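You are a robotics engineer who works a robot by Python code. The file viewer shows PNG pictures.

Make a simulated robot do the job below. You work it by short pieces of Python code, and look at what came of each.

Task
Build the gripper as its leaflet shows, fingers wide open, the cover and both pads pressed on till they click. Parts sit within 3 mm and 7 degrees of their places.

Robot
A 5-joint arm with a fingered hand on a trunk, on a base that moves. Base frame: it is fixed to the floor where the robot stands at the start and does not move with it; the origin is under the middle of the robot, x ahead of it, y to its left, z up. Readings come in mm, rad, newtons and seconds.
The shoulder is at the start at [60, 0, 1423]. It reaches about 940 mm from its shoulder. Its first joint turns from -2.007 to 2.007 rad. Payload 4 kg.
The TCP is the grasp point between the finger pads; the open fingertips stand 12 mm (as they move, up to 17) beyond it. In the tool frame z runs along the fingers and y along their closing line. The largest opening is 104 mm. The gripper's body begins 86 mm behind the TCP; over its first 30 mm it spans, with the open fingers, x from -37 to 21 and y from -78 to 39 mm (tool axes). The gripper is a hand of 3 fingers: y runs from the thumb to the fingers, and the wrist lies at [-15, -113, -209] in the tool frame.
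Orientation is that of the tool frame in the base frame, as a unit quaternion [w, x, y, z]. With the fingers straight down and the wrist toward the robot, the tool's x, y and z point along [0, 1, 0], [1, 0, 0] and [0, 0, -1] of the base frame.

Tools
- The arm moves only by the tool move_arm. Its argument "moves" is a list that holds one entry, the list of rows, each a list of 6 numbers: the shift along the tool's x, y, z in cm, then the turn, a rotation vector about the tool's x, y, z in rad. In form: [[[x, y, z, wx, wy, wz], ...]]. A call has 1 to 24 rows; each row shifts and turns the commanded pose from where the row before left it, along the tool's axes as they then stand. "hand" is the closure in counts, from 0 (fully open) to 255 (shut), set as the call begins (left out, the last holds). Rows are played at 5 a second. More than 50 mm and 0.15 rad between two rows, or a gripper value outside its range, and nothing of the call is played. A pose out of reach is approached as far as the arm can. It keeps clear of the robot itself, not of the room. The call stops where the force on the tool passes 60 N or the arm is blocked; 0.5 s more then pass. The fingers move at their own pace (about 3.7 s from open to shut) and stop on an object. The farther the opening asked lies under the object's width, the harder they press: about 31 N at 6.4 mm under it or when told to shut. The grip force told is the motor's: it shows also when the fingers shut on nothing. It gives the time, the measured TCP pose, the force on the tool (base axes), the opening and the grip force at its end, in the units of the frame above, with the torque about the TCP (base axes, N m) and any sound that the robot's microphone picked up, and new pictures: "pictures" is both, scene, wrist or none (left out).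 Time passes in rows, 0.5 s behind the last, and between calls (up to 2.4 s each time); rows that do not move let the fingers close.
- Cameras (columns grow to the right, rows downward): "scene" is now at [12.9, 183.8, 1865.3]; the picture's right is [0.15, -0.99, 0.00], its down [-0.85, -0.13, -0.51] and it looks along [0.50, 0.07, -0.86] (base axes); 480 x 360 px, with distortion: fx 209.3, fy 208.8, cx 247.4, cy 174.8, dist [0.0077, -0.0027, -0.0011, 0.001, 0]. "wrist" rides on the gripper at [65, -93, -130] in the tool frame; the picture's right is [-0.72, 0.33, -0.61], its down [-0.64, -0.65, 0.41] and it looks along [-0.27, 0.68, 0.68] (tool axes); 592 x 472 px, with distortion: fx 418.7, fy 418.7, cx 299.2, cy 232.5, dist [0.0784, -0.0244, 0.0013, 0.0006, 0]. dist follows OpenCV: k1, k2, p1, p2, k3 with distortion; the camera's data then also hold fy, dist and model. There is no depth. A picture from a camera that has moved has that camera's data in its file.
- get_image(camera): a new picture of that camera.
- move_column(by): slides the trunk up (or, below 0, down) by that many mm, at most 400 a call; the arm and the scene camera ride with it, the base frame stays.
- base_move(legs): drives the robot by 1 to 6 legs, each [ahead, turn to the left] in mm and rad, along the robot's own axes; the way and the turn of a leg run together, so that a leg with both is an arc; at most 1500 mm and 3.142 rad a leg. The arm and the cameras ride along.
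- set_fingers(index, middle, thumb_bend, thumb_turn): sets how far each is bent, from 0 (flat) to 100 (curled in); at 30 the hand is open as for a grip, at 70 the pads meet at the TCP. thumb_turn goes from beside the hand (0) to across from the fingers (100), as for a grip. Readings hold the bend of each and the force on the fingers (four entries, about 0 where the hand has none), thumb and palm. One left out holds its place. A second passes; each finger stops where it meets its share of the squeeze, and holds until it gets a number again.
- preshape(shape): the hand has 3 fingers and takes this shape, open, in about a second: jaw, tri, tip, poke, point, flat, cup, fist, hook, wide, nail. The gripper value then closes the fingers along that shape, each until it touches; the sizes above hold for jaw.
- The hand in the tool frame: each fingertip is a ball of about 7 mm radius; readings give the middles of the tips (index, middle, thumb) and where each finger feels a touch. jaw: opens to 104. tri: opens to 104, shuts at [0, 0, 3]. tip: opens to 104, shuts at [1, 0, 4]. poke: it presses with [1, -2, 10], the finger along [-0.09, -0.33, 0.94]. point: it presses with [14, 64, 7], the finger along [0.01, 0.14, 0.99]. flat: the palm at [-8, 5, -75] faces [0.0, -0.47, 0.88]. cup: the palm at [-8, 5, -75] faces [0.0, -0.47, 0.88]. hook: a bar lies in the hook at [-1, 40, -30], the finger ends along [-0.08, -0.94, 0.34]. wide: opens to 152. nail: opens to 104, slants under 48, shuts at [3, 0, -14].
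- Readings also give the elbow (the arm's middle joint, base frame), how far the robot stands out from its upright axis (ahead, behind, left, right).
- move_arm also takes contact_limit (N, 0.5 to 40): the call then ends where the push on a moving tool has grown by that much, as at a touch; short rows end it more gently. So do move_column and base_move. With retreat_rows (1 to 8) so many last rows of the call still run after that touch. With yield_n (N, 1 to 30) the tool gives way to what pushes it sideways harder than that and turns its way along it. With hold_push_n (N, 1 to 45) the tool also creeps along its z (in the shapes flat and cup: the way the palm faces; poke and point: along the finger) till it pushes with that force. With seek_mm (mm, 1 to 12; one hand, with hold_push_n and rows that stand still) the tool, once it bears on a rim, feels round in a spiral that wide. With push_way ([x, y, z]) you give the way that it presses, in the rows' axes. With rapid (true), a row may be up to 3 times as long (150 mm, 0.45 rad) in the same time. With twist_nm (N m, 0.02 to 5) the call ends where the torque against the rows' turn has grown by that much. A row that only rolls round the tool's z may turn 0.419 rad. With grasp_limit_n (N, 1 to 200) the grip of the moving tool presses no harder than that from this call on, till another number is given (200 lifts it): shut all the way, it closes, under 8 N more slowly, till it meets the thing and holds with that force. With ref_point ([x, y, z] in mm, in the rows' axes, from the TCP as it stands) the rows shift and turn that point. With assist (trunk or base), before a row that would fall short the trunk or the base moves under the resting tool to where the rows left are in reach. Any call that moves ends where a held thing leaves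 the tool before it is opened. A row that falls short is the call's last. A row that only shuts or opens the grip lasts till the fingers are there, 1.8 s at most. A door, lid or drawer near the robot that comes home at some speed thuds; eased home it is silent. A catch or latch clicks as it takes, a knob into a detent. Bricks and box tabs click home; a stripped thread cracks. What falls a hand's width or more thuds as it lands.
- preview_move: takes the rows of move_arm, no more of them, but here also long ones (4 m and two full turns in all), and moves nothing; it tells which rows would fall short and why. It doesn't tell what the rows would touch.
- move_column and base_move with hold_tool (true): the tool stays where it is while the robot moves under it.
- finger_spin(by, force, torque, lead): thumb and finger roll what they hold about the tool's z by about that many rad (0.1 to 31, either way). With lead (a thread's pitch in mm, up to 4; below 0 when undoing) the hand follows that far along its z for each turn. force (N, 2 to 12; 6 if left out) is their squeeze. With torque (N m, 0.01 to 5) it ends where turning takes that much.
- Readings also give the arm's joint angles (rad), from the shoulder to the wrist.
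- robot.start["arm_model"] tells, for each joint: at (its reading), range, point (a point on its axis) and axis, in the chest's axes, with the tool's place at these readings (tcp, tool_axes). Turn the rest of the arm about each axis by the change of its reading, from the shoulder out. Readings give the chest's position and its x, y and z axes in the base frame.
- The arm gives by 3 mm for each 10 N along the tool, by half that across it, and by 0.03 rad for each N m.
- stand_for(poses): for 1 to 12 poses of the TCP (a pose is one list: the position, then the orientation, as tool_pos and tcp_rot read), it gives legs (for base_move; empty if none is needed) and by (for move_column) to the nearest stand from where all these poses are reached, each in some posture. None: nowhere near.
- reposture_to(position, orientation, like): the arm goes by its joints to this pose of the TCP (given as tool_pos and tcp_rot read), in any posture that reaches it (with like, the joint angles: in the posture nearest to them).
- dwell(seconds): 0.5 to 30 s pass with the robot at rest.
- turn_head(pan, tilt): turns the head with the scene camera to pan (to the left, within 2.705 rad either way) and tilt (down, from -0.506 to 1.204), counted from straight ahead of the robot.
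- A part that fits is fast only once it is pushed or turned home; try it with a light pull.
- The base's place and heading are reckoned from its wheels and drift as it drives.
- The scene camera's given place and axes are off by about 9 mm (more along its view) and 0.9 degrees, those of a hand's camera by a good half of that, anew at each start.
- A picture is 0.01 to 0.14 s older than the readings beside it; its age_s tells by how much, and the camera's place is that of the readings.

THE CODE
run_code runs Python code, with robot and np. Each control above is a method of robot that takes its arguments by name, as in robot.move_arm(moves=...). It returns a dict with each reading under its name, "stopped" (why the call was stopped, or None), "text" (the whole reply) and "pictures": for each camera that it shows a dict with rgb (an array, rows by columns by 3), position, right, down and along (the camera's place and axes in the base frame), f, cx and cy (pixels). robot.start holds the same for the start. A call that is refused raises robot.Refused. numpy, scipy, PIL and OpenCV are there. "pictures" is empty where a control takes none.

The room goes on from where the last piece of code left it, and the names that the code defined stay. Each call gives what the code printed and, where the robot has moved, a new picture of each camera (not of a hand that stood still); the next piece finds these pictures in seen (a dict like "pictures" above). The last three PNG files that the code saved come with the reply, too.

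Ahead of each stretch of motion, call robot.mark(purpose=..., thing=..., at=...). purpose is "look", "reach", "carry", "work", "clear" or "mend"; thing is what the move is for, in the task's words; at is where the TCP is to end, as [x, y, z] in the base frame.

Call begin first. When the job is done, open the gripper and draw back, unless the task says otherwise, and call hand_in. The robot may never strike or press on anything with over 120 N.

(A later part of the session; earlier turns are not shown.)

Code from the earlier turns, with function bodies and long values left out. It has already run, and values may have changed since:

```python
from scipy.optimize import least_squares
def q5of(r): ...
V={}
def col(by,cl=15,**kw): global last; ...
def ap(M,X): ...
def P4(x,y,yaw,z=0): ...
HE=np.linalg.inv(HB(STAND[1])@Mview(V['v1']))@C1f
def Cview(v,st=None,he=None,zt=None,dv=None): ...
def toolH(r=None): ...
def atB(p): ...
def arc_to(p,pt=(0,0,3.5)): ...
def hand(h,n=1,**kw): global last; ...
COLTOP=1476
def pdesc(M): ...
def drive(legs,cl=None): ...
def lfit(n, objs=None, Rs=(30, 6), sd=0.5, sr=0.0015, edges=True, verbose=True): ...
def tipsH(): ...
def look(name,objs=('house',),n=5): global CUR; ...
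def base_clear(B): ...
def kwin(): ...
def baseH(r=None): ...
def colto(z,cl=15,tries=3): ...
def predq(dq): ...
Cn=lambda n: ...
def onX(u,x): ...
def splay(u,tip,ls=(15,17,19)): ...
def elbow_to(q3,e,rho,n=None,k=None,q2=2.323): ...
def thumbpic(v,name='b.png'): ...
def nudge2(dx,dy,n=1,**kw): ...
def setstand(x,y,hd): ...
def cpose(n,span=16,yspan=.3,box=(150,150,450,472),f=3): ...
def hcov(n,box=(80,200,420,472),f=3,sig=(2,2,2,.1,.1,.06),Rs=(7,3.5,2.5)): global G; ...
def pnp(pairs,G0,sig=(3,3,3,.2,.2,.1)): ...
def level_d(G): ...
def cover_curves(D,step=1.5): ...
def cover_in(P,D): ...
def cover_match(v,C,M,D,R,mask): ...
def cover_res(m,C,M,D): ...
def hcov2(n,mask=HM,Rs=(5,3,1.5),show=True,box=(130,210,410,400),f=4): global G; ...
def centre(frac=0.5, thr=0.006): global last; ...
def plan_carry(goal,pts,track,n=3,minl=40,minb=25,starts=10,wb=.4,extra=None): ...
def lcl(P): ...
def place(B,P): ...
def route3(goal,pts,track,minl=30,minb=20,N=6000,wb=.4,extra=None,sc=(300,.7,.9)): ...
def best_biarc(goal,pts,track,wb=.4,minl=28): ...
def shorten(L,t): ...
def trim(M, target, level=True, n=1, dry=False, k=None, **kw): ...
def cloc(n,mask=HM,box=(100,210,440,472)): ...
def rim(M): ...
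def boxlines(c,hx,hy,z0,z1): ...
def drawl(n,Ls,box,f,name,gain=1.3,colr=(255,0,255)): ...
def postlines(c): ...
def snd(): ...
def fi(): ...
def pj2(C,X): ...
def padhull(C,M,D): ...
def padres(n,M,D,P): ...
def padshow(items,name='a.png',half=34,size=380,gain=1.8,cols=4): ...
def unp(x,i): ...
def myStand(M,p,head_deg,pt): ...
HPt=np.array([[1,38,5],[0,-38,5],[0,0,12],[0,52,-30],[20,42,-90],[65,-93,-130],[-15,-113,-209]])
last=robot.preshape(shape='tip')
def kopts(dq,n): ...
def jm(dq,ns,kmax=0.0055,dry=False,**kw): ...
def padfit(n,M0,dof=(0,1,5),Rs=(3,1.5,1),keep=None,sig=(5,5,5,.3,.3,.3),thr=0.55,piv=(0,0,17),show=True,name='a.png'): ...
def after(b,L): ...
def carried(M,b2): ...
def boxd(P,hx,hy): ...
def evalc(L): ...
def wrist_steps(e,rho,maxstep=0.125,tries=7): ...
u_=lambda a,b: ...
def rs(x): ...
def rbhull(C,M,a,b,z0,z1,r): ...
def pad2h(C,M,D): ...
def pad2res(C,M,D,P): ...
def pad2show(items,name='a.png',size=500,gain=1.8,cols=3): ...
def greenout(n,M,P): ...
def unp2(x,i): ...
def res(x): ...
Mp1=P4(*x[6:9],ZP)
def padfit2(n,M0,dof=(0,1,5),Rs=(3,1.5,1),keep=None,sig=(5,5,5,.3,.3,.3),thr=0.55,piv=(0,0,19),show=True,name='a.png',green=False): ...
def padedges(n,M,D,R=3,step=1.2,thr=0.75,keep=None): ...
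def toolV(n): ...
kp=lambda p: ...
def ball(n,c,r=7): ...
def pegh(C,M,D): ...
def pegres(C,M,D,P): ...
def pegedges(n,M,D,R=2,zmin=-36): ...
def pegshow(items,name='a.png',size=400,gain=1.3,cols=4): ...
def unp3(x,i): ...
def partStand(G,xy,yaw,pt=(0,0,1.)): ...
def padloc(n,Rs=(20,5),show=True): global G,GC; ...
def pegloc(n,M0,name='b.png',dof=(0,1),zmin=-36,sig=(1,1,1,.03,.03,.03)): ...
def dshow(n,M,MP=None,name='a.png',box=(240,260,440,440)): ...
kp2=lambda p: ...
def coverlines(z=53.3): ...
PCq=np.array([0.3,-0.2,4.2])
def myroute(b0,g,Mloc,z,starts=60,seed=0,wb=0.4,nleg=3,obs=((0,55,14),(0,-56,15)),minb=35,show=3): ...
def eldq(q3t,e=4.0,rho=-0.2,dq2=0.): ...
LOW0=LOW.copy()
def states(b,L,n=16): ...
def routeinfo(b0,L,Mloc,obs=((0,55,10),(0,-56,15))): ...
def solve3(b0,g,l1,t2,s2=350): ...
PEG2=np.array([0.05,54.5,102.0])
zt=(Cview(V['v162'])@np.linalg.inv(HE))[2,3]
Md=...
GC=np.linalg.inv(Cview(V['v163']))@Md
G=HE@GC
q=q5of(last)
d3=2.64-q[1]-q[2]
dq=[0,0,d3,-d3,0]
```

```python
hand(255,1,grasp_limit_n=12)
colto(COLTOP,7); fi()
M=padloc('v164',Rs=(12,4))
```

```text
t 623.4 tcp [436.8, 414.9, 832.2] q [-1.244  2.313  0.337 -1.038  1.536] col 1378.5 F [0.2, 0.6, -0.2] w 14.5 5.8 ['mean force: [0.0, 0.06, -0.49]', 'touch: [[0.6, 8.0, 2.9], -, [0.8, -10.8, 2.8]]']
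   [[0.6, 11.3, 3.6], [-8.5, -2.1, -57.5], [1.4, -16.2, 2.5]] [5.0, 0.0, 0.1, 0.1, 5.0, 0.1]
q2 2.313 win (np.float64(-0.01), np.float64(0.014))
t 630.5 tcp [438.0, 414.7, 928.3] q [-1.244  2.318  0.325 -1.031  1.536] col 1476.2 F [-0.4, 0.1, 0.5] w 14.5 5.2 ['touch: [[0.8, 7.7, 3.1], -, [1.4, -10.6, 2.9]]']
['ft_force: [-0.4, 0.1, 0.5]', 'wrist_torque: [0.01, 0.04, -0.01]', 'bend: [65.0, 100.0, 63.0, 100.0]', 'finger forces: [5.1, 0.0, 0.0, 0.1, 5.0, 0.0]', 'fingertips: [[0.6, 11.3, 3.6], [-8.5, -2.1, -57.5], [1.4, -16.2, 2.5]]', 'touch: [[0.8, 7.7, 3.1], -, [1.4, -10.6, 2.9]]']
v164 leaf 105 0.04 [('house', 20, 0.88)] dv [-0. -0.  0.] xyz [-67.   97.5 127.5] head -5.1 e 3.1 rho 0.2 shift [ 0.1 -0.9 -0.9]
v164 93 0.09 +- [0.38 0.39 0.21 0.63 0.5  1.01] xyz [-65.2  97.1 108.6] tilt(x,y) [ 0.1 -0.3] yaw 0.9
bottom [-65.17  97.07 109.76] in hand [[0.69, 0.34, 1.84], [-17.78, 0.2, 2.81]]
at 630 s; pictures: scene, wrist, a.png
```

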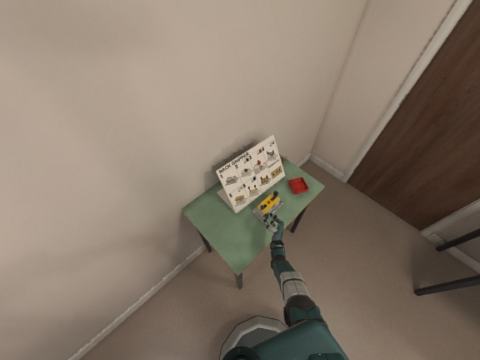

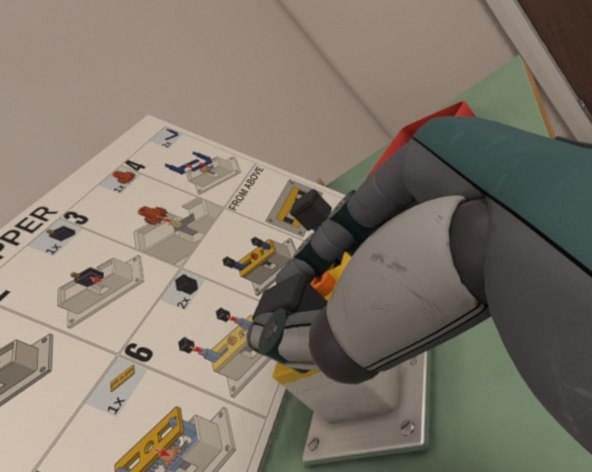

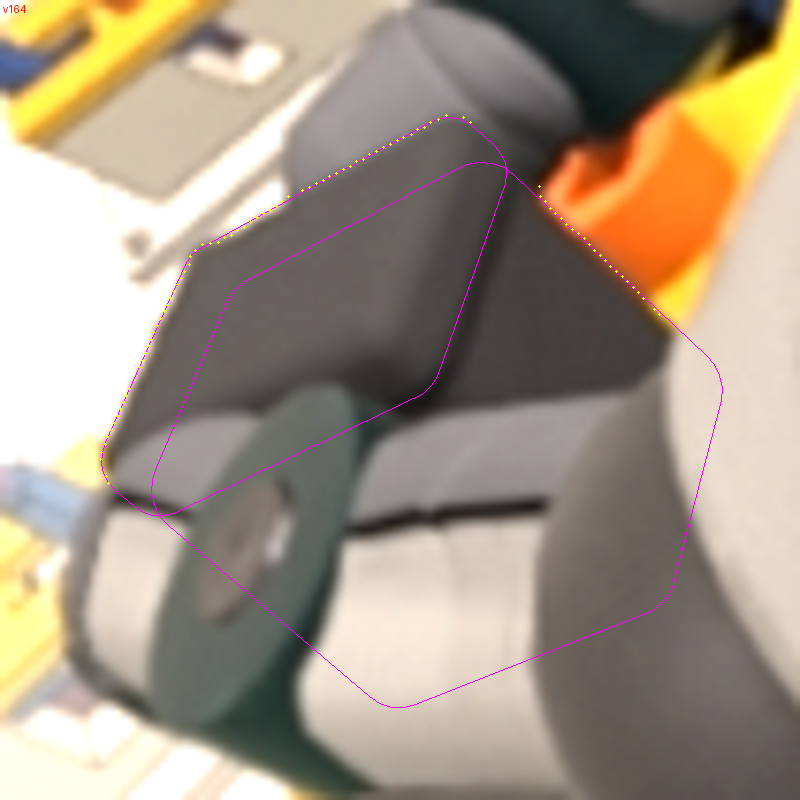

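```python
hand(255,3,grasp_limit_n=14); fi()
M=padloc('v165',Rs=(6,3))
LOW=np.vstack([LOW0,[[-17,0,3,0]]])
g=partStand(G,PEG2,0); print(g,baseH())
Mloc=np.linalg.inv(P4(*baseH()))@toolH()
LOW=LOW0.copy()
Lr=myroute(baseH(),g,Mloc,125,starts=30,show=5,obs=((0,55,12),(0,-56,35)))
```

```text
t 631.2 tcp [438.2, 414.8, 928.1] q [-1.244  2.318  0.323 -1.031  1.536] col 1475.7 F [-0.4, 0.4, -0.5] w 13.5 6.2 ['mean force: [0.15, 0.18, -0.05]', 'touch: [[-0.5, 8.8, 4.3], -, [-0.2, -9.7, 2.6]]']
   [[-0.2, 12.0, 3.6], [-8.5, -2.1, -57.5], [-0.4, -15.4, 2.3]] [5.3, 0.0, 0.0, 0.0, 5.3, 0.0]
['ft_force: [-0.4, 0.4, -0.5]', 'wrist_torque: [-0.04, -0.01, 0.03]', 'bend: [65.0, 100.0, 63.0, 100.0]', 'finger forces: [5.3, 0.0, 0.0, 0.0, 5.3, 0.0]', 'fingertips: [[-0.2, 12.0, 3.6], [-8.5, -2.1, -57.5], [-0.4, -15.4, 2.3]]', 'touch: [[-0.5, 8.8, 4.3], -, [-0.2, -9.7, 2.6]]']
v165 leaf 57 0.04 [('house', 17, 0.85)] dv [-0.6 -0.   0. ] xyz [-66.9  97.5 127.2] head -5.1 e 3.1 rho 0.2 shift [-0.4  0.3  0.3]
v165 93 0.07 +- [0.36 0.37 0.2  0.6  0.48 0.93] xyz [-65.2  97.  108.1] tilt(x,y) [ 0.6 -0.3] yaw 2.2
bottom [-65.15  97.   109.28] in hand [[0.44, 0.41, 1.96], [-18.04, 0.27, 2.76]]
[-474.566  545.916   -2.017] [-557.901  570.238   -1.98 ]
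998 path 688 [[373.882, 0.268], [-390.909, -0.727], [0.403, 0.421]] leaf 144 peg 49 base 71 [[-67, 97], [-71, 31], [-70, -35], [-62, -101], [-107, -122], [-165, -120], [-222, -105], [-194, -75], [-115, -33], [-42, 19]]
1024 path 716 [[189.005, -0.146], [-401.744, -0.553], [177.516, 0.662]] leaf 144 peg 49 base 35 [[-67, 97], [-114, 22], [-164, -51], [-217, -122], [-248, -107], [-267, -67], [-278, -25], [-226, -10], [-136, 0], [-50, 29]]
1107 path 874 [[285.81, 0.382], [-107.558, -0.717], [-188.388, 0.297]] leaf 120 peg 15 base 70 [[-67, 97], [-45, 76], [-20, 56], [7, 40], [-40, -44], [-125, -131], [-226, -197], [-214, -172], [-126, -91], [-46, -2]]
1615 path 1391 [[91.055, 0.498], [186.684, -0.767], [-283.016, 0.231]] leaf 65 peg 15 base 70 [[-67, 97], [-9, 152], [40, 216], [79, 286], [38, 132], [-64, -61], [-209, -224], [-220, -221], [-130, -120], [-47, -12]]
1671 path 1531 [[-157.834, -0.814], [-29.035, 1.079], [158.388, -0.302]] leaf 35 peg 19 base 35 [[-67, 97], [-177, 31], [-299, -5], [-427, -9], [-265, 20], [-50, 121], [119, 288], [144, 306], [95, 206], [37, 110]]
at 631 s; pictures: scene, wrist, a.png
```

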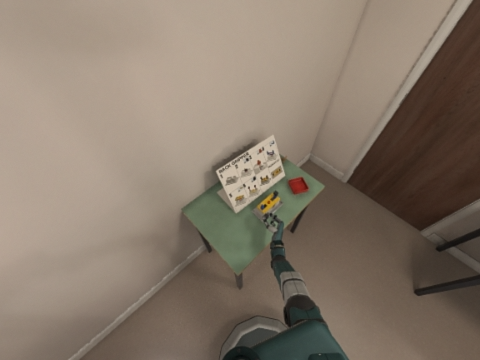

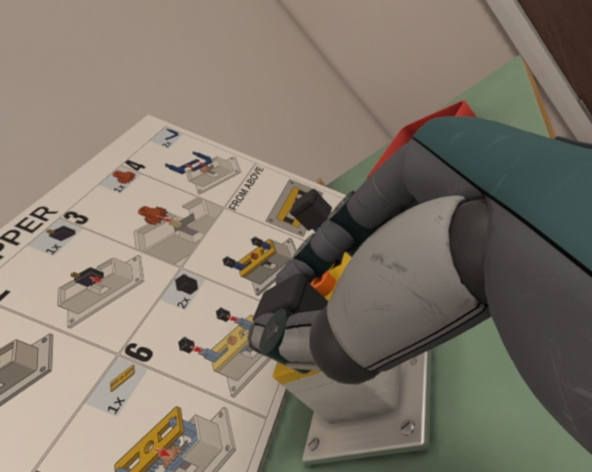

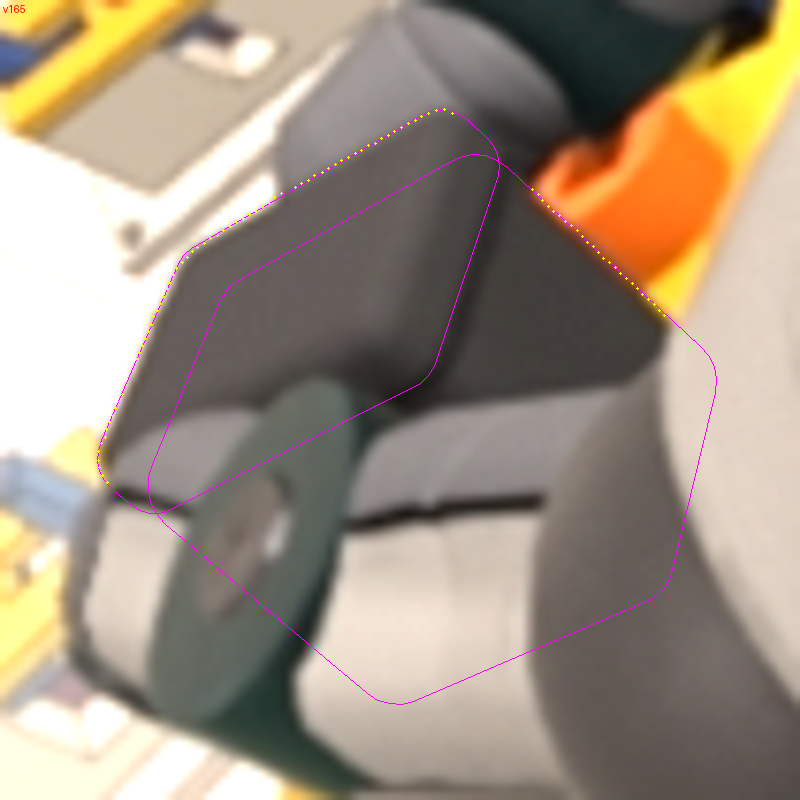

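```python
g=partStand(G,PEG2,1.0); b0=baseH()
s=least_squares(lambda x:(after(b0,[[x[0],0.265],[x[1],x[2]],[0,0.42]])-g)*[1,1,500],[370,-390,-0.72],x_scale=[100,100,.1])
L=[[s.x[0],0.265],[s.x[1],s.x[2]],[0,0.21]]; print(L); g1=after(b0,L)
drive(L); snd()
M=padloc('v166',Rs=(40,8)); print(baseH(),g1)
g=partStand(G,PEG2,0); PB=ap(G,np.array([[0,0,1.2]]))[0]; print(g, arc_to(PEG2[:2],PB)); best_biarc(g,HPt,(0,0,0))
```

```text
[[np.float64(373.8182408778662), 0.265], [np.float64(-378.4292186987545), np.float64(-0.705132004891516)], [0, 0.21]]
q2 2.318 win (np.float64(-0.004), np.float64(0.048))
t 635.7 tcp [501.3, 196.1, 929.7] q [-1.244  2.307  0.346 -1.042  1.536] col 1474.4 F [-0.8, 0.2, 0.5] w 13.6 6.2 ['touch: [[1.0, 7.2, 4.5], -, [1.7, -10.8, 2.4]]', "stopped in leg 2: the robot was blocked (arm near the robot's body); the commanded pose is now the measured one"]
  base want [-483.07   537.558   -2.21 ] odom [-627.544  329.852   -1.943] xyz [-120.8 -126.   127.2] head -3.0 e 3.1 rho 0.4
[]
v166 leaf 58 0.05 [] dv [ 1.1  0.  -0.1] xyz [-119.8 -125.1  128.4] head -2.7 e 3.1 rho 0.4 shift [1.  0.9 5.5]
v166 91 0.08 +- [0.41 0.41 0.22 0.64 0.59 1.01] xyz [-117.3 -124.9  109.7] tilt(x,y) [-1.2 -1.6] yaw 4.6
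bottom [-117.31 -124.89  110.88] in hand [[0.92, 0.2, 2.09], [-17.51, -0.46, 3.42]]
[-629.018  327.945   -1.937] [-483.07   537.558   -2.21 ]
arc [13.237  0.333] final head 16.4022071405899
[-473.996  546.622   -2.017] [array([13.237,  0.333])]
[[842.66, -0.17], [-1107.302, 0.09]] leaf 134 via [-571. -962.  127.] base -122
at 636 s; pictures: scene, wrist, a.png
```

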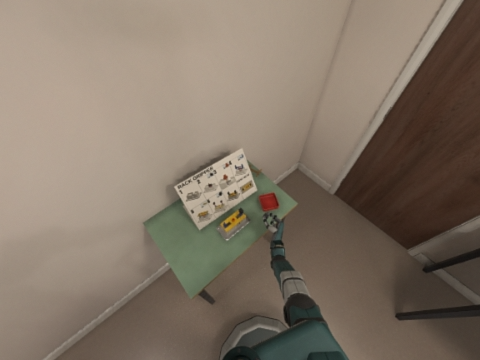

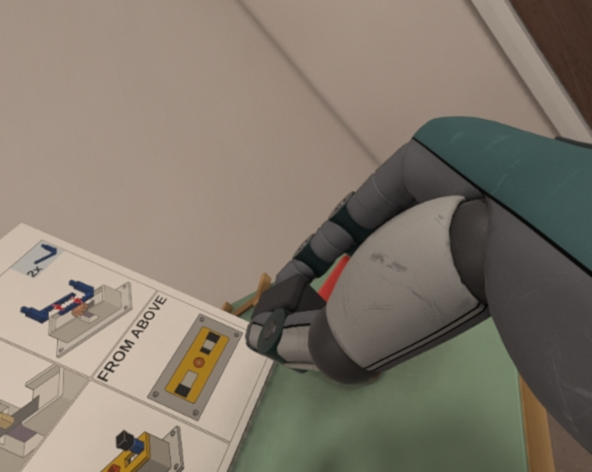

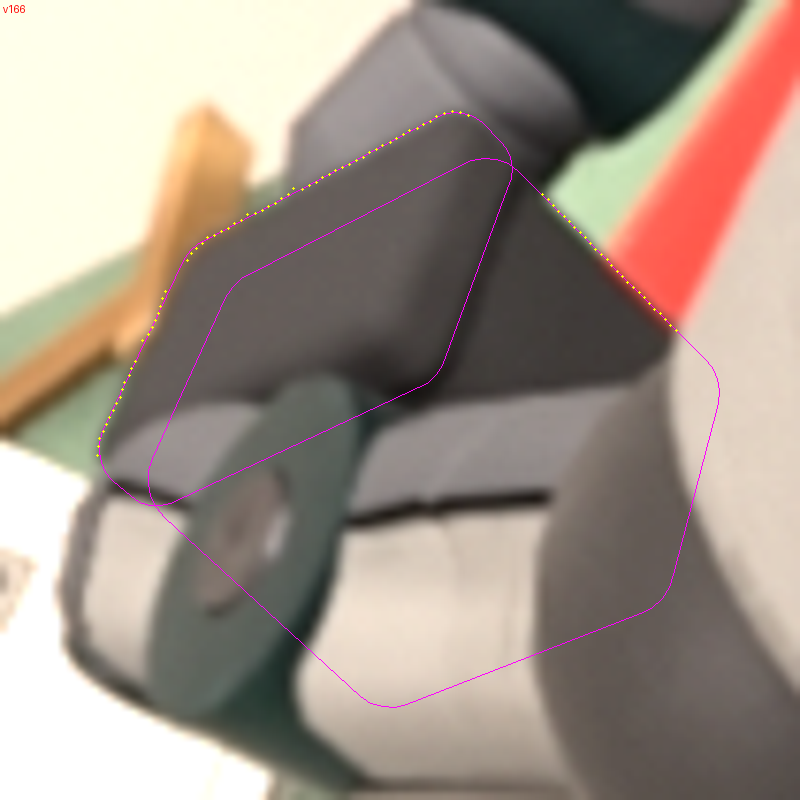

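```python
g=partStand(G,PEG2,0.5); b0=baseH()
s=least_squares(lambda x:(after(b0,[[x[0],x[1]],[0,x[2]]])-g)*[1,1,500],[-270,-0.5,0.42],x_scale=[100,.1,.1])
L=[[s.x[0],s.x[1]],[0,s.x[2]-0.07]]; print(L); g1=after(b0,L)
drive(L); snd()
M=padloc('v167',Rs=(40,8)); print(baseH(),g1)
g=partStand(G,PEG2,0); PB=ap(G,np.array([[0,0,1.2]]))[0]; print(g, arc_to(PEG2[:2],PB)); pegloc('v167',P4(0.05,54.5,0,102.0))
```

```text
[[np.float64(-264.8503385568926), np.float64(-0.4916995684575803)], [0, np.float64(0.35074563865567837)]]
q2 2.307 win (np.float64(0.006), np.float64(0.014))
t 636.3 tcp [500.6, 192.0, 929.3] q [-1.244  2.307  0.346 -1.042  1.536] col 1474.9 F [0.5, -0.7, 0.1] w 13.6 6.2 ['touch: [[1.5, 7.3, 3.0], -, [0.9, -11.2, 2.3]]']
t 640.5 tcp [502.2, 362.8, 928.6] q [-1.246  2.318  0.323 -1.03   1.536] col 1474.5 F [0.7, 0.6, 0.5] w 13.5 5.9 ['touch: [[0.3, 7.0, 4.0], -, [1.0, -10.8, 3.0]]', "stopped in leg 2: the robot was blocked (arm near the robot's body); the commanded pose is now the measured one"]
  base want [-478.802  537.029   -2.079] odom [-483.709  536.388   -2.073] xyz [-38.   20.9 126.4] head -10.3 e 3.1 rho 0.2
[]
v167 leaf 100 0.03 [('house', 47, 0.33)] dv [ 1.   0.  -0.1] xyz [-39.8  18.  127.3] head -10.8 e 3.1 rho 0.2 shift [-1.7 -2.9 -8.2]
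v167 83 0.07 +- [0.37 0.47 0.23 0.63 0.57 0.96] xyz [-37.6  17.8 108.4] tilt(x,y) [-0.4 -1.4] yaw -3.6
bottom [-37.6   17.79 109.62] in hand [[0.71, 0.22, 2.11], [-17.76, -0.31, 3.15]]
[-481.235  537.056   -2.081] [-478.273  542.466   -2.078]
arc [-4.633  0.071] final head -6.761385496433384
[-475.516  544.691   -2.018] [array([-4.633,  0.071])]
peg 108 offset H [-0.02 -0.05  0.11]
at 640 s; pictures: scene, wrist, a.png, b.png
```

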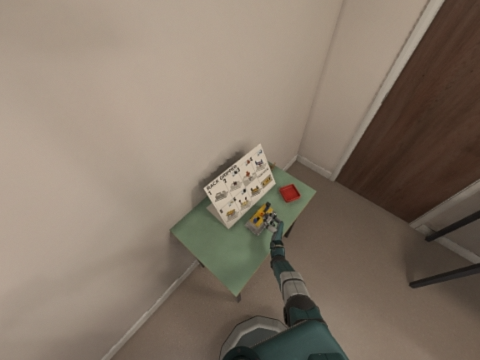

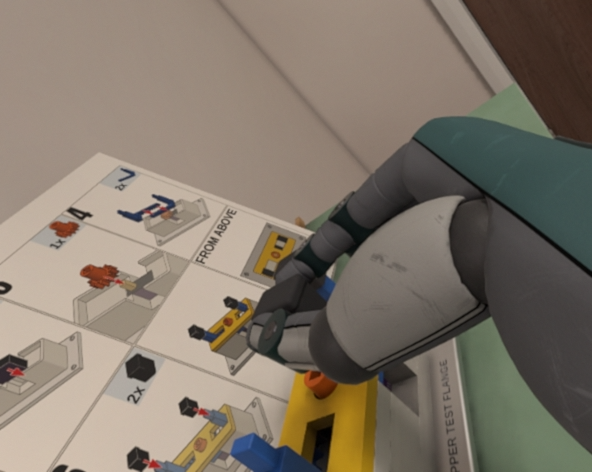

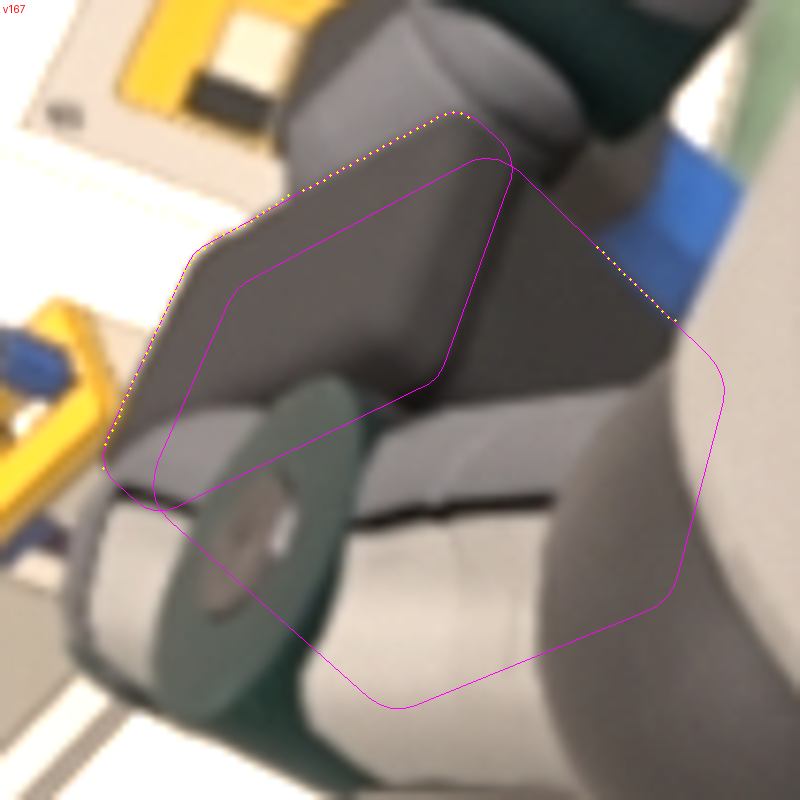

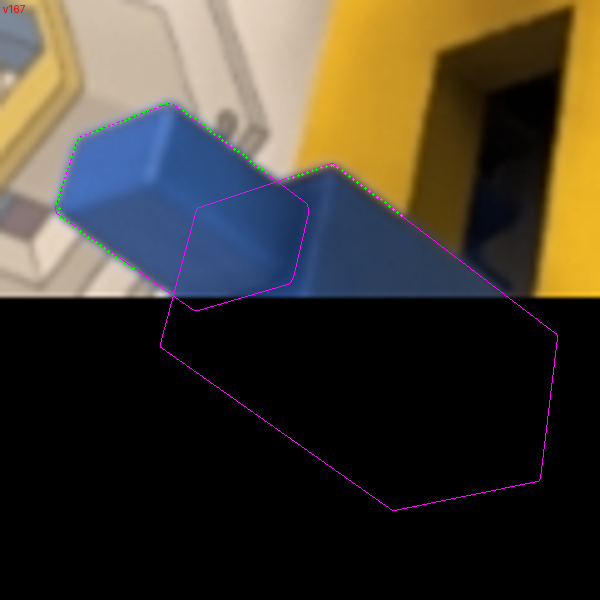

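```python
L=arc_to(PEG2[:2],PB)
drive([list(L[0])],3); snd()
M=padloc('v168',Rs=(12,4))
PB=ap(G,np.array([[0,0,1.2]]))[0]; print(arc_to(PEG2[:2],PB))
def tanrad(M):
    p=ap(M,np.array([[0,0,1.2]]))[0]; r=p[:2]-baseH()[:2]; R=np.linalg.norm(r); r/=R; e=PEG2[:2]-p[:2]
    print('need xy',e.round(2),'tan',round(e@[-r[1],r[0]],2),'rad',round(e@r,2)); return e@[-r[1],r[0]]/R,e@r
tanrad(M)
```

```text
arc [-4.633  0.071] final head -6.761385496433384
q2 2.318 win (np.float64(-0.014), np.float64(0.006))
t 641.6 tcp [515.7, 411.1, 928.1] q [-1.246  2.318  0.323 -1.03   1.536] col 1476.1 F [0.4, 0.4, -0.9] w 13.5 6.2 ['touch: [[1.0, 7.4, 3.7], -, [0.2, -10.6, 3.2]]']
  base want [-479.117  541.175   -2.011] odom [-477.611  540.404   -2.012] xyz [ -1.2  53.2 128. ] head -6.8 e 3.1 rho 0.2
[]
v168 leaf 80 0.03 [('house', 34, 0.75)] dv [-0.7 -0.   0. ] xyz [ -1.9  54.9 127.3] head -6.7 e 3.1 rho 0.2 shift [-0.7  1.7  1.6]
v168 95 0.09 +- [0.36 0.39 0.2  0.58 0.47 0.9 ] xyz [  0.2  54.6 108.2] tilt(x,y) [ 0.1 -0.6] yaw 0.8
bottom [  0.18  54.55 109.4 ] in hand [[0.48, 0.26, 2.17], [-18.0, 0.01, 3.11]]
arc [-0.152 -0.   ] final head -6.752846633200214
[array([-0.152, -0.   ])]
need xy [-0.13 -0.05] tan -0.13 rad -0.05
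at 642 s; pictures: scene, wrist, a.png
```

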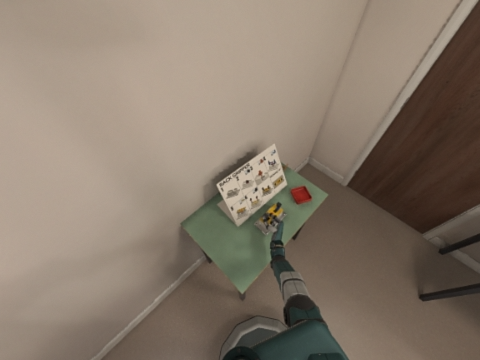

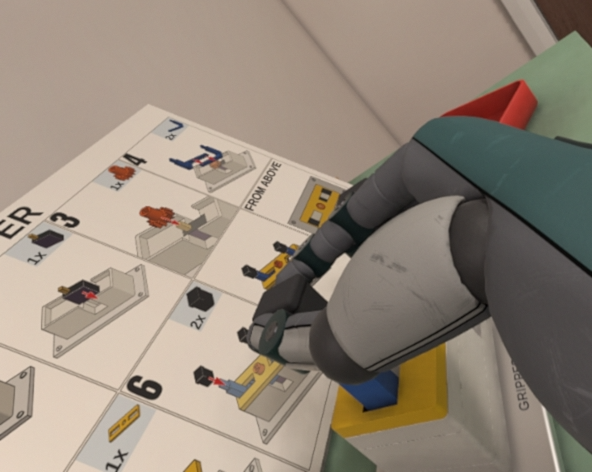

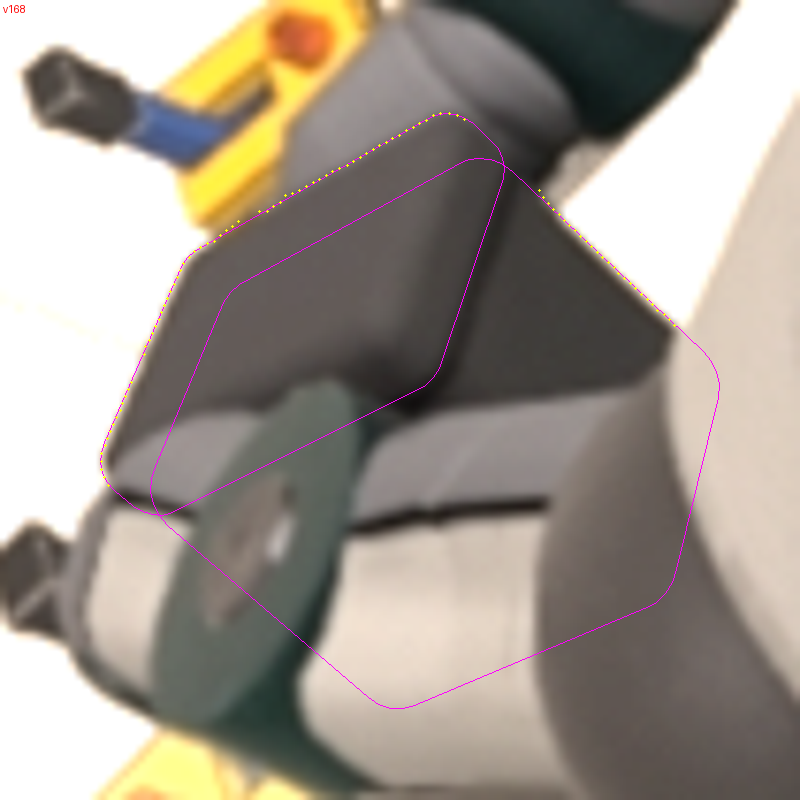

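```python
colto(last['chest position'][2]-19,2.2); fi(); snd()
M=padloc('v169',Rs=(8,3)); tanrad(M)
```

```text
q2 2.318 win (np.float64(-0.014), np.float64(0.006))
t 643.7 tcp [515.2, 411.5, 909.4] q [-1.248  2.318  0.321 -1.028  1.536] col 1455.9 F [0.6, 0.7, -0.1] w 13.5 6.2 ['touch: [[1.3, 6.7, 3.3], -, [-0.5, -11.1, 3.9]]', "stopped: the arm was blocked (arm near the robot's body); the commanded pose is now the measured one"]
['ft_force: [0.6, 0.7, -0.1]', 'wrist_torque: [-0.02, -0.01, -0.03]', 'bend: [65.0, 100.0, 63.0, 100.0]', 'finger forces: [5.4, 0.1, 0.0, 0.0, 5.4, 0.0]', 'fingertips: [[0.8, 12.5, 4.5], [-8.2, -1.6, -58.5], [0.6, -17.2, 2.1]]', 'touch: [[1.3, 6.7, 3.3], -, [-0.5, -11.1, 3.9]]']
[]
v169 leaf 49 0.04 [('house', 27, 0.51)] dv [ 0.1  0.  -0. ] xyz [ -1.6  54.7 108.3] head -6.8 e 3.0 rho 0.2 shift [ 1.5 -0.7 -1.2]
v169 94 0.07 +- [0.38 0.42 0.22 0.61 0.47 0.91] xyz [ 0.5 54.2 89.1] tilt(x,y) [ 0.4 -0.5] yaw 0.7
bottom [ 0.53 54.16 90.29] in hand [[0.43, 0.38, 2.3], [-18.05, 0.19, 3.13]]
need xy [-0.48  0.34] tan -0.1 rad -0.57
at 644 s; pictures: scene, wrist, a.png
```

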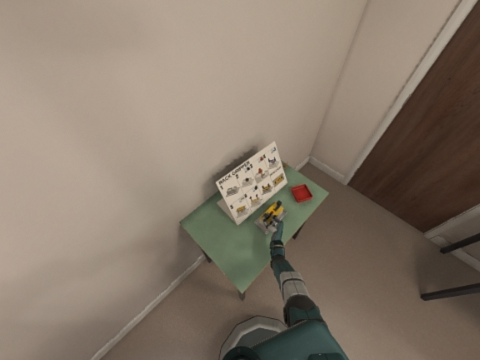

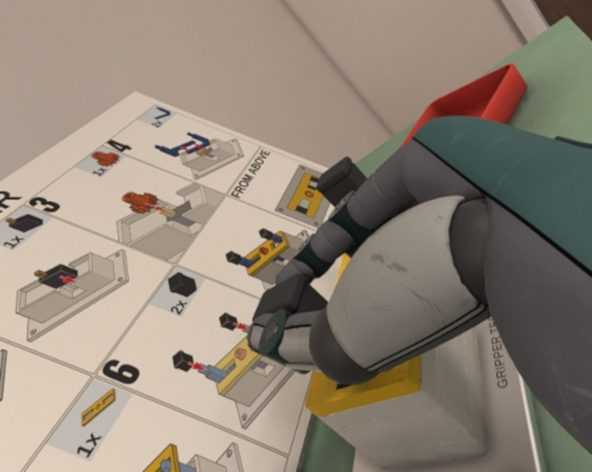

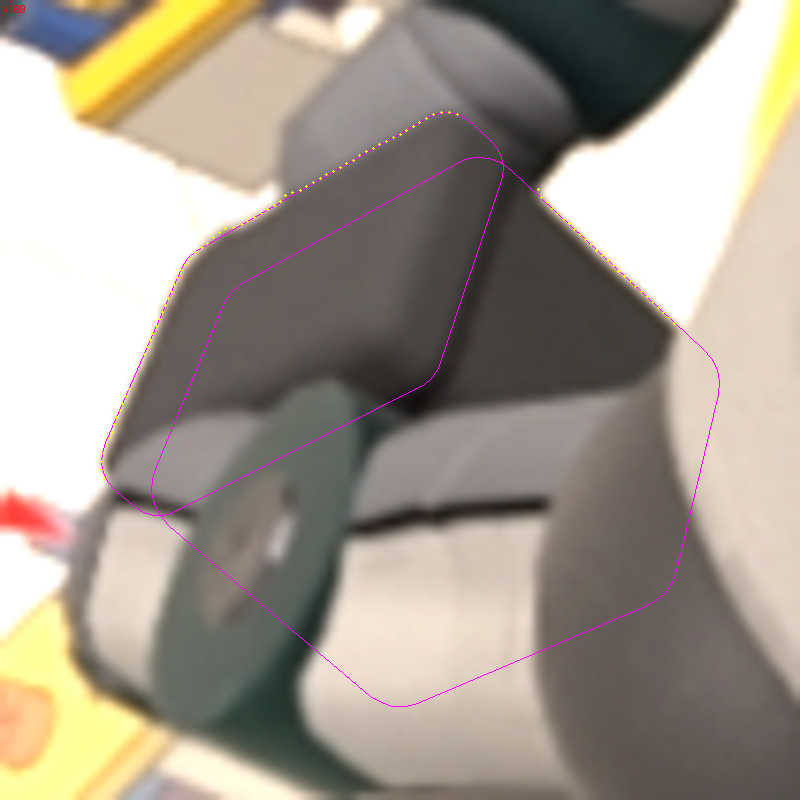

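```python
robot.mark(purpose="work", thing="pad", at=list(map(float,atB([-1.6,54.7,102]))))
centre(); col(-12,9); fi(); snd()
look('v170',('house',)); lfit('v170',Rs=(8,3))
M=padfit2('v170',P4(0.3,54.3,0.0,85.0),dof=(0,1,2,3,4,5),keep=kp2,sig=(2,2,1,.05,.05,.05),Rs=(5,2,1))
print(np.round(ap(M,np.array([[0,0,1.2],[0,0,17]])),2))
```

```text
q2 2.318 win (np.float64(0.004), np.float64(0.008))
t 644.0 tcp [515.1, 411.6, 909.3] q [-1.248  2.318  0.321 -1.028  1.536] col 1455.9 F [-1.2, -0.5, 1.7] w 13.5 6.4 ['touch: [[0.4, 6.8, 4.0], -, [-1.0, -11.9, 2.9]]']
t 645.6 tcp [518.2, 411.7, 902.5] q [-1.248  2.318  0.314 -1.031  1.538] col 1445.4 F [-1.3, 0.9, 3.5] w 13.2 13.5 ['touch: [[1.6, 7.1, 2.9], -, [2.3, -11.1, 2.8]]', 'heard: snap', 'stopped: the force on the tool changed by as much as was asked; the commanded pose is now the measured one']
['ft_force: [-1.3, 0.9, 3.5]', 'wrist_torque: [0.01, -0.02, 0.02]', 'bend: [67.0, 100.0, 63.0, 100.0]', 'finger forces: [11.6, 0.0, 0.0, 0.0, 12.8, 0.0]', 'fingertips: [[0.7, 11.1, 4.8], [-8.2, -1.6, -58.5], [1.4, -16.9, 2.8]]', 'touch: [[1.6, 7.1, 2.9], -, [2.3, -11.1, 2.8]]']
['heard: snap']
v170 leaf 47 0.03 [('house', 19, 0.79)] dv [-0.6 -0.   0. ] xyz [ -0.   53.9 101.2] head -6.7 e 2.5 rho 0.5 shift [-0.   0.2  0.7]
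v170 102 0.06 +- [0.67 0.74 0.35 0.48 0.42 0.98] xyz [ 1.6 53.8 85.2] tilt(x,y) [ 1.8 -0.1] yaw 0.1
[[  1.66  53.75  86.41]
 [  2.15  53.71 102.2 ]]
at 646 s; pictures: scene, wrist, a.png
```

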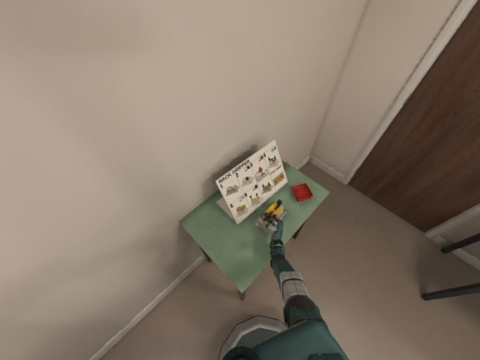

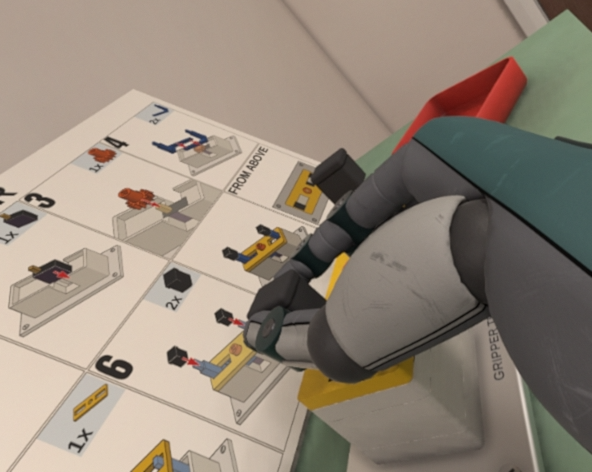

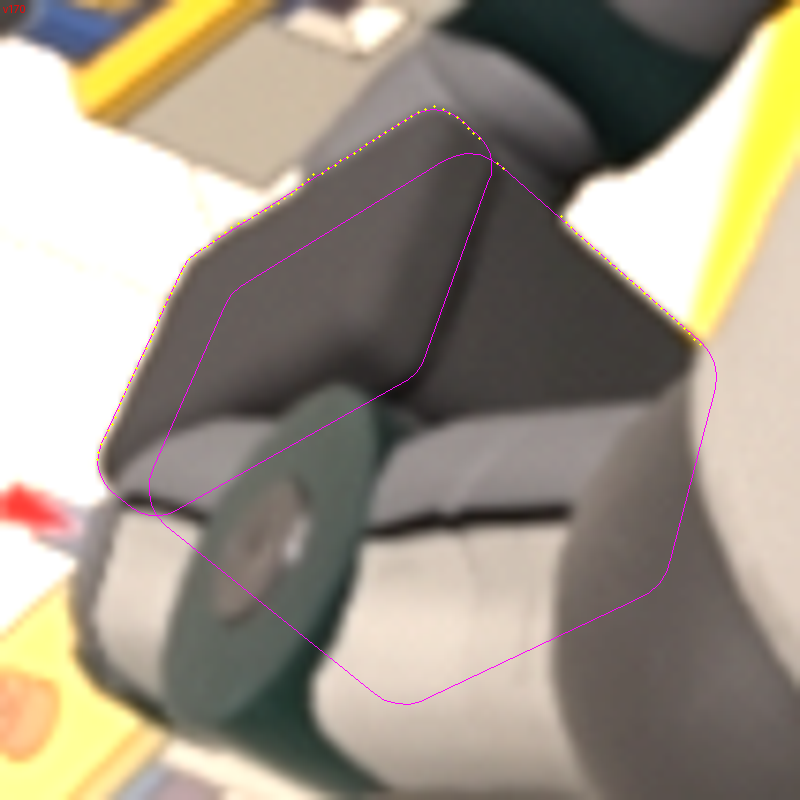

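```python
robot.mark(purpose="work", thing="finger", at=list(map(float,atB([-2,55.8,102]))))
dq=[0,0,0.0095,-0.0185,0.003]
print(np.round(predq(dq)[:3,3]-toolH()[:3,3],2))
jm(dq,(1,),kmax=0.004); fi(); snd()
look('v171',('house',)); lfit('v171',Rs=(8,3))
M=padfit2('v171',P4(0.6,54.8,0.0,85.0),dof=(0,1,2,3,4,5),keep=kp2,sig=(2,2,1,.05,.05,.05),Rs=(5,2,1))
print(np.round(ap(M,np.array([[0,0,1.2],[0,0,17]])),2))
```

```text
[-2.08  1.94  0.29]
1 o.......ooooOoooooooooooo
choice (0.0002, 1, 0.0)
t 646.3 tcp [515.1, 411.4, 903.6] q [-1.248  2.299  0.356 -1.058  1.541] col 1445.5 F [1.1, 0.5, 2.2] w 13.1 13.8 ['touch: [[0.0, 6.7, 2.8], -, [1.5, -11.2, 2.5]]']
xyz [ -1.3  55.1 102.5] head -6.7 e 2.2 rho 0.5
['ft_force: [1.1, 0.5, 2.2]', 'wrist_torque: [-0.02, 0.0, 0.0]', 'bend: [66.0, 100.0, 63.0, 100.0]', 'finger forces: [13.4, 0.0, 0.0, 0.0, 12.5, 0.0]', 'fingertips: [[0.7, 11.1, 4.8], [-8.2, -1.6, -58.5], [1.9, -15.8, 3.2]]', 'touch: [[0.0, 6.7, 2.8], -, [1.5, -11.2, 2.5]]']
[]
v171 leaf 48 0.03 [('house', 15, 0.9)] dv [-0.8 -0.   0. ] xyz [ -2.   54.9 101.7] head -6.7 e 2.3 rho 0.5 shift [-0.7 -0.2 -0.1]
v171 96 0.07 +- [0.65 0.72 0.34 0.5  0.45 0.91] xyz [ 0.4 54.  84.7] tilt(x,y) [0.2 0.5] yaw -0.7
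[[  0.4   54.03  85.94]
 [  0.46  54.18 101.74]]
at 646 s; pictures: scene, wrist, a.png
```

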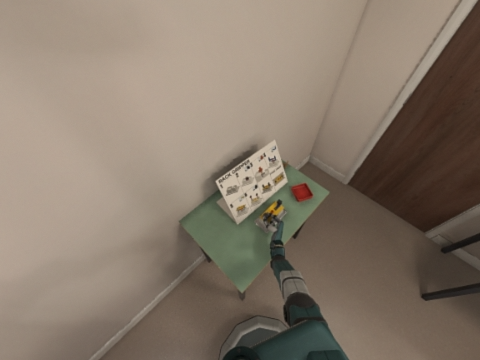

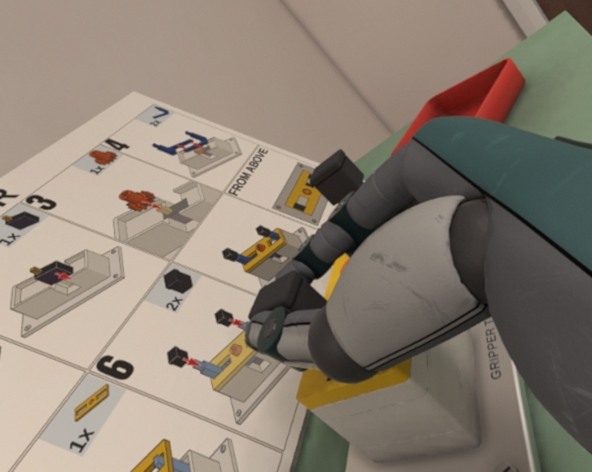

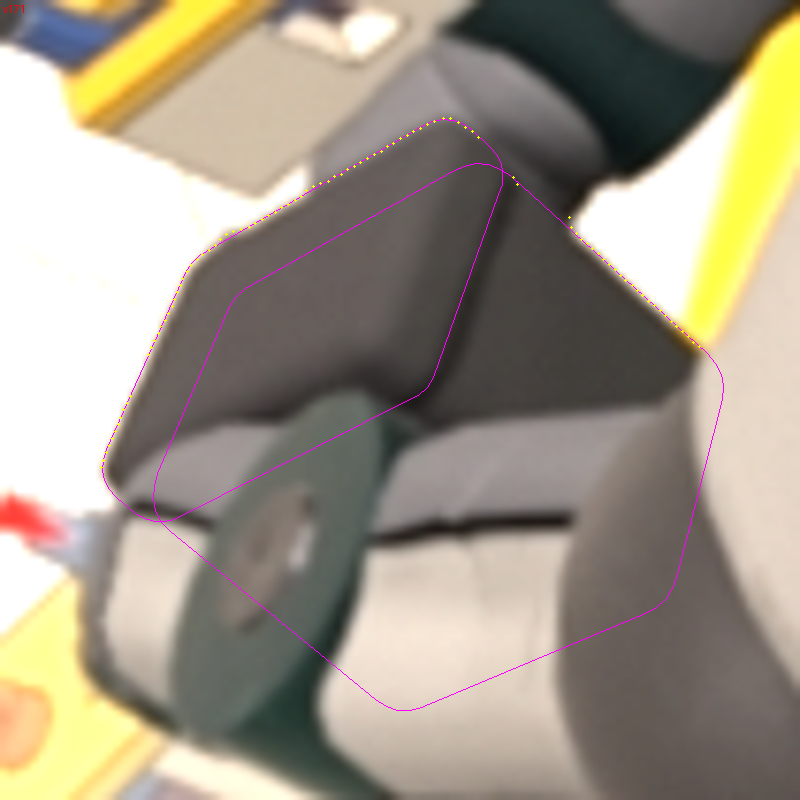

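```python
robot.mark(purpose="clear", thing="pad", at=list(map(float,atB([-90,-25,128]))))
hand(0,1); fi(); snd()
look('v172',('house',)); lfit('v172',Rs=(8,3))
M=padfit2('v172',P4(0.4,54.3,0.0,85.0),dof=(0,1,2,3,4,5),sig=(2,2,1,.05,.05,.05),Rs=(4,2,1))
print(np.round(ap(M,np.array([[0,0,1.2],[0,0,17]])),2))
colto(COLTOP,4); snd()
```

```text
t 648.2 tcp [515.5, 413.0, 901.1] q [-1.248  2.304  0.354 -1.058  1.539] col 1445.5 F [0.1, 0.5, -0.2] w 95.7 0.0 ['mean force: [0.13, -0.25, 0.89]']
   [[-1.3, 57.2, 3.4], [-9.6, -3.8, -47.8], [0.0, -59.9, 0.3]] [0.1, 0.1, 0.0, 0.0, 0.1, 0.0]
['ft_force: [0.1, 0.5, -0.2]', 'wrist_torque: [-0.01, -0.01, -0.01]', 'bend: [31.0, 93.0, 34.0, 98.0]', 'finger forces: [0.1, 0.1, 0.0, 0.0, 0.1, 0.0]', 'fingertips: [[-1.3, 57.2, 3.4], [-9.6, -3.8, -47.8], [0.0, -59.9, 0.3]]']
[]
v172 leaf 54 0.03 [('house', 5, 0.93)] dv [ 0.2  0.  -0. ] xyz [ -2.7  55.7 100.1] head -6.7 e 2.4 rho 0.4 shift [ 0.8 -0.5 -0.2]
v172 207 0.09 +- [0.19 0.2  0.11 0.37 0.36 0.59] xyz [ 0.8 53.7 84.7] tilt(x,y) [-0.1 -0.1] yaw 0.4
[[  0.79  53.72  85.85]
 [  0.77  53.7  101.65]]
q2 2.304 win (np.float64(-0.006), np.float64(0.006))
t 653.8 tcp [514.9, 412.4, 932.1] q [-1.248  2.29   0.379 -1.072  1.539] col 1474.8 F [0.5, 0.1, 0.0] w 95.7 0.0 []
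[]
at 654 s; pictures: scene, wrist, a.png
```

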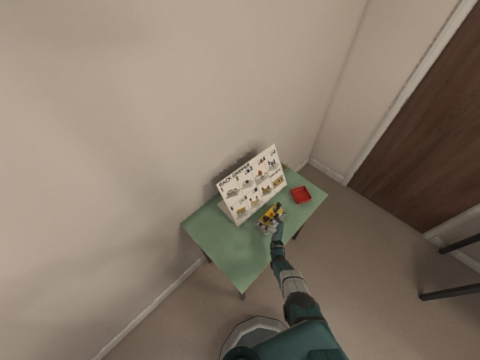

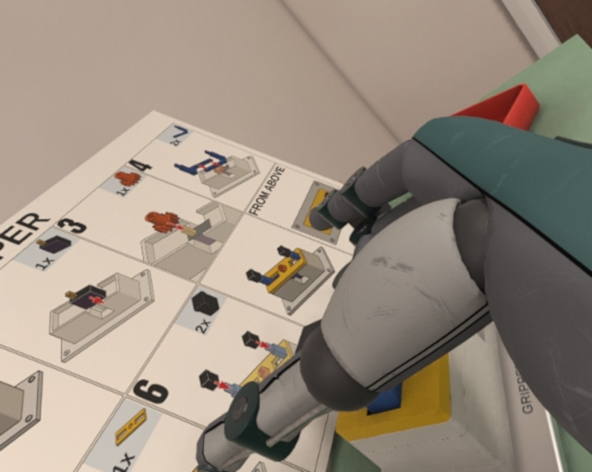

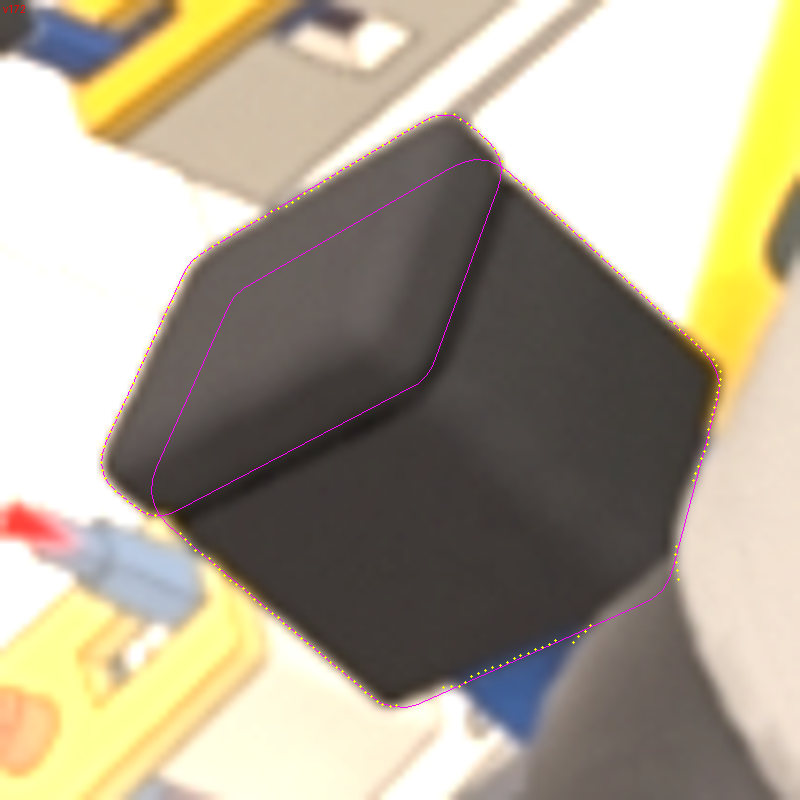

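```python
look('v173',('house',)); lfit('v173',Rs=(8,3))
LOW=np.vstack([LOW0,[[-15,25,-30,10],[-10,-60,-35,14]]])
Mloc=np.linalg.inv(P4(*baseH()))@toolH()
L=[[-250,-0.36]]; routeinfo(baseH(),L,Mloc,obs=((0,55,15),(0,-56,15)))
S=states(baseH(),L)
if base_clear(S).min()>45:
    pe=(P4(*S[-1])@Mloc)[:3,3]
    robot.mark(purpose="clear", thing="gripper", at=list(map(float,atB(pe))))
    drive(L); snd()
    look('v174',('house',)); lfit('v174',Rs=(30,5))
```

```text
v173 leaf 45 0.04 [('house', 41, 0.32)] dv [-0.6 -0.   0. ] xyz [ -3.2  55.8 130.2] head -6.8 e 2.4 rho 0.5 shift [-1.5  0.5 -0.6]
[[-250.0, -0.36]] base -25.0
[(-12, 63, 22), (-20, 70, 29), (-27, 78, 38), (-35, 86, 47), (-41, 94, 57), (-48, 103, 68), (-54, 112, 78), (-60, 121, 89)]
at 656 s; pictures: none, as the robot has not moved
```

```python
drawl('v173',coverlines(53.7)+boxlines((0.1,54.5),8.75,5.75,61.5,85.9),(325,340,465,450),8,'a.png',1.6)
drawl('v168',coverlines(53.7)+boxlines((0.1,54.5),8.75,5.75,61.5,85.9),(325,335,465,445),8,'b.png',1.6)
for L in ([[0,-0.2]],[[-120,-0.05],[-60,-0.25]],[[-100,-0.2]],[[-200,-0.02],[-40,-0.33]]): routeinfo(baseH(),L,Mloc,obs=((0,55,15),(0,-56,15)))
```

```text
[[0.0, -0.2]] base 73.0
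[(-15, 44, 33), (-28, 33, 38), (-41, 21, 42), (-54, 11, 49), (-67, 0, 59), (-81, -10, 70), (-95, -20, 82), (-109, -29, 96)]
[[-120.0, -0.05], [-60.0, -0.25]] base 25.0
[(0, 66, 9), (4, 77, 4), (7, 87, 3), (11, 98, 7), (15, 108, 13), (18, 119, 21), (22, 129, 30), (26, 140, 40), (13, 132, 37), (1, 126, 38), (-12, 119, 42), (-25, 113, 50), (-39, 107, 59), (-52, 102, 70), (-66, 97, 82), (-79, 93, 95)]
[[-100.0, -0.2]] base 73.0
[(-10, 55, 23), (-17, 55, 29), (-24, 55, 36), (-30, 55, 43), (-37, 55, 49), (-44, 55, 56), (-51, 56, 63), (-58, 56, 70)]
[[-200.0, -0.02], [-40.0, -0.33]] base -34.0
[(6, 77, 2), (16, 99, 3), (26, 120, 19), (35, 141, 40), (45, 163, 62), (55, 184, 81), (64, 205, 102), (74, 226, 123), (56, 212, 112), (37, 198, 100), (17, 186, 90), (-3, 174, 86), (-24, 162, 87), (-45, 152, 93), (-66, 143, 104), (-88, 134, 119)]
at 656 s; pictures: a.png, b.png
```

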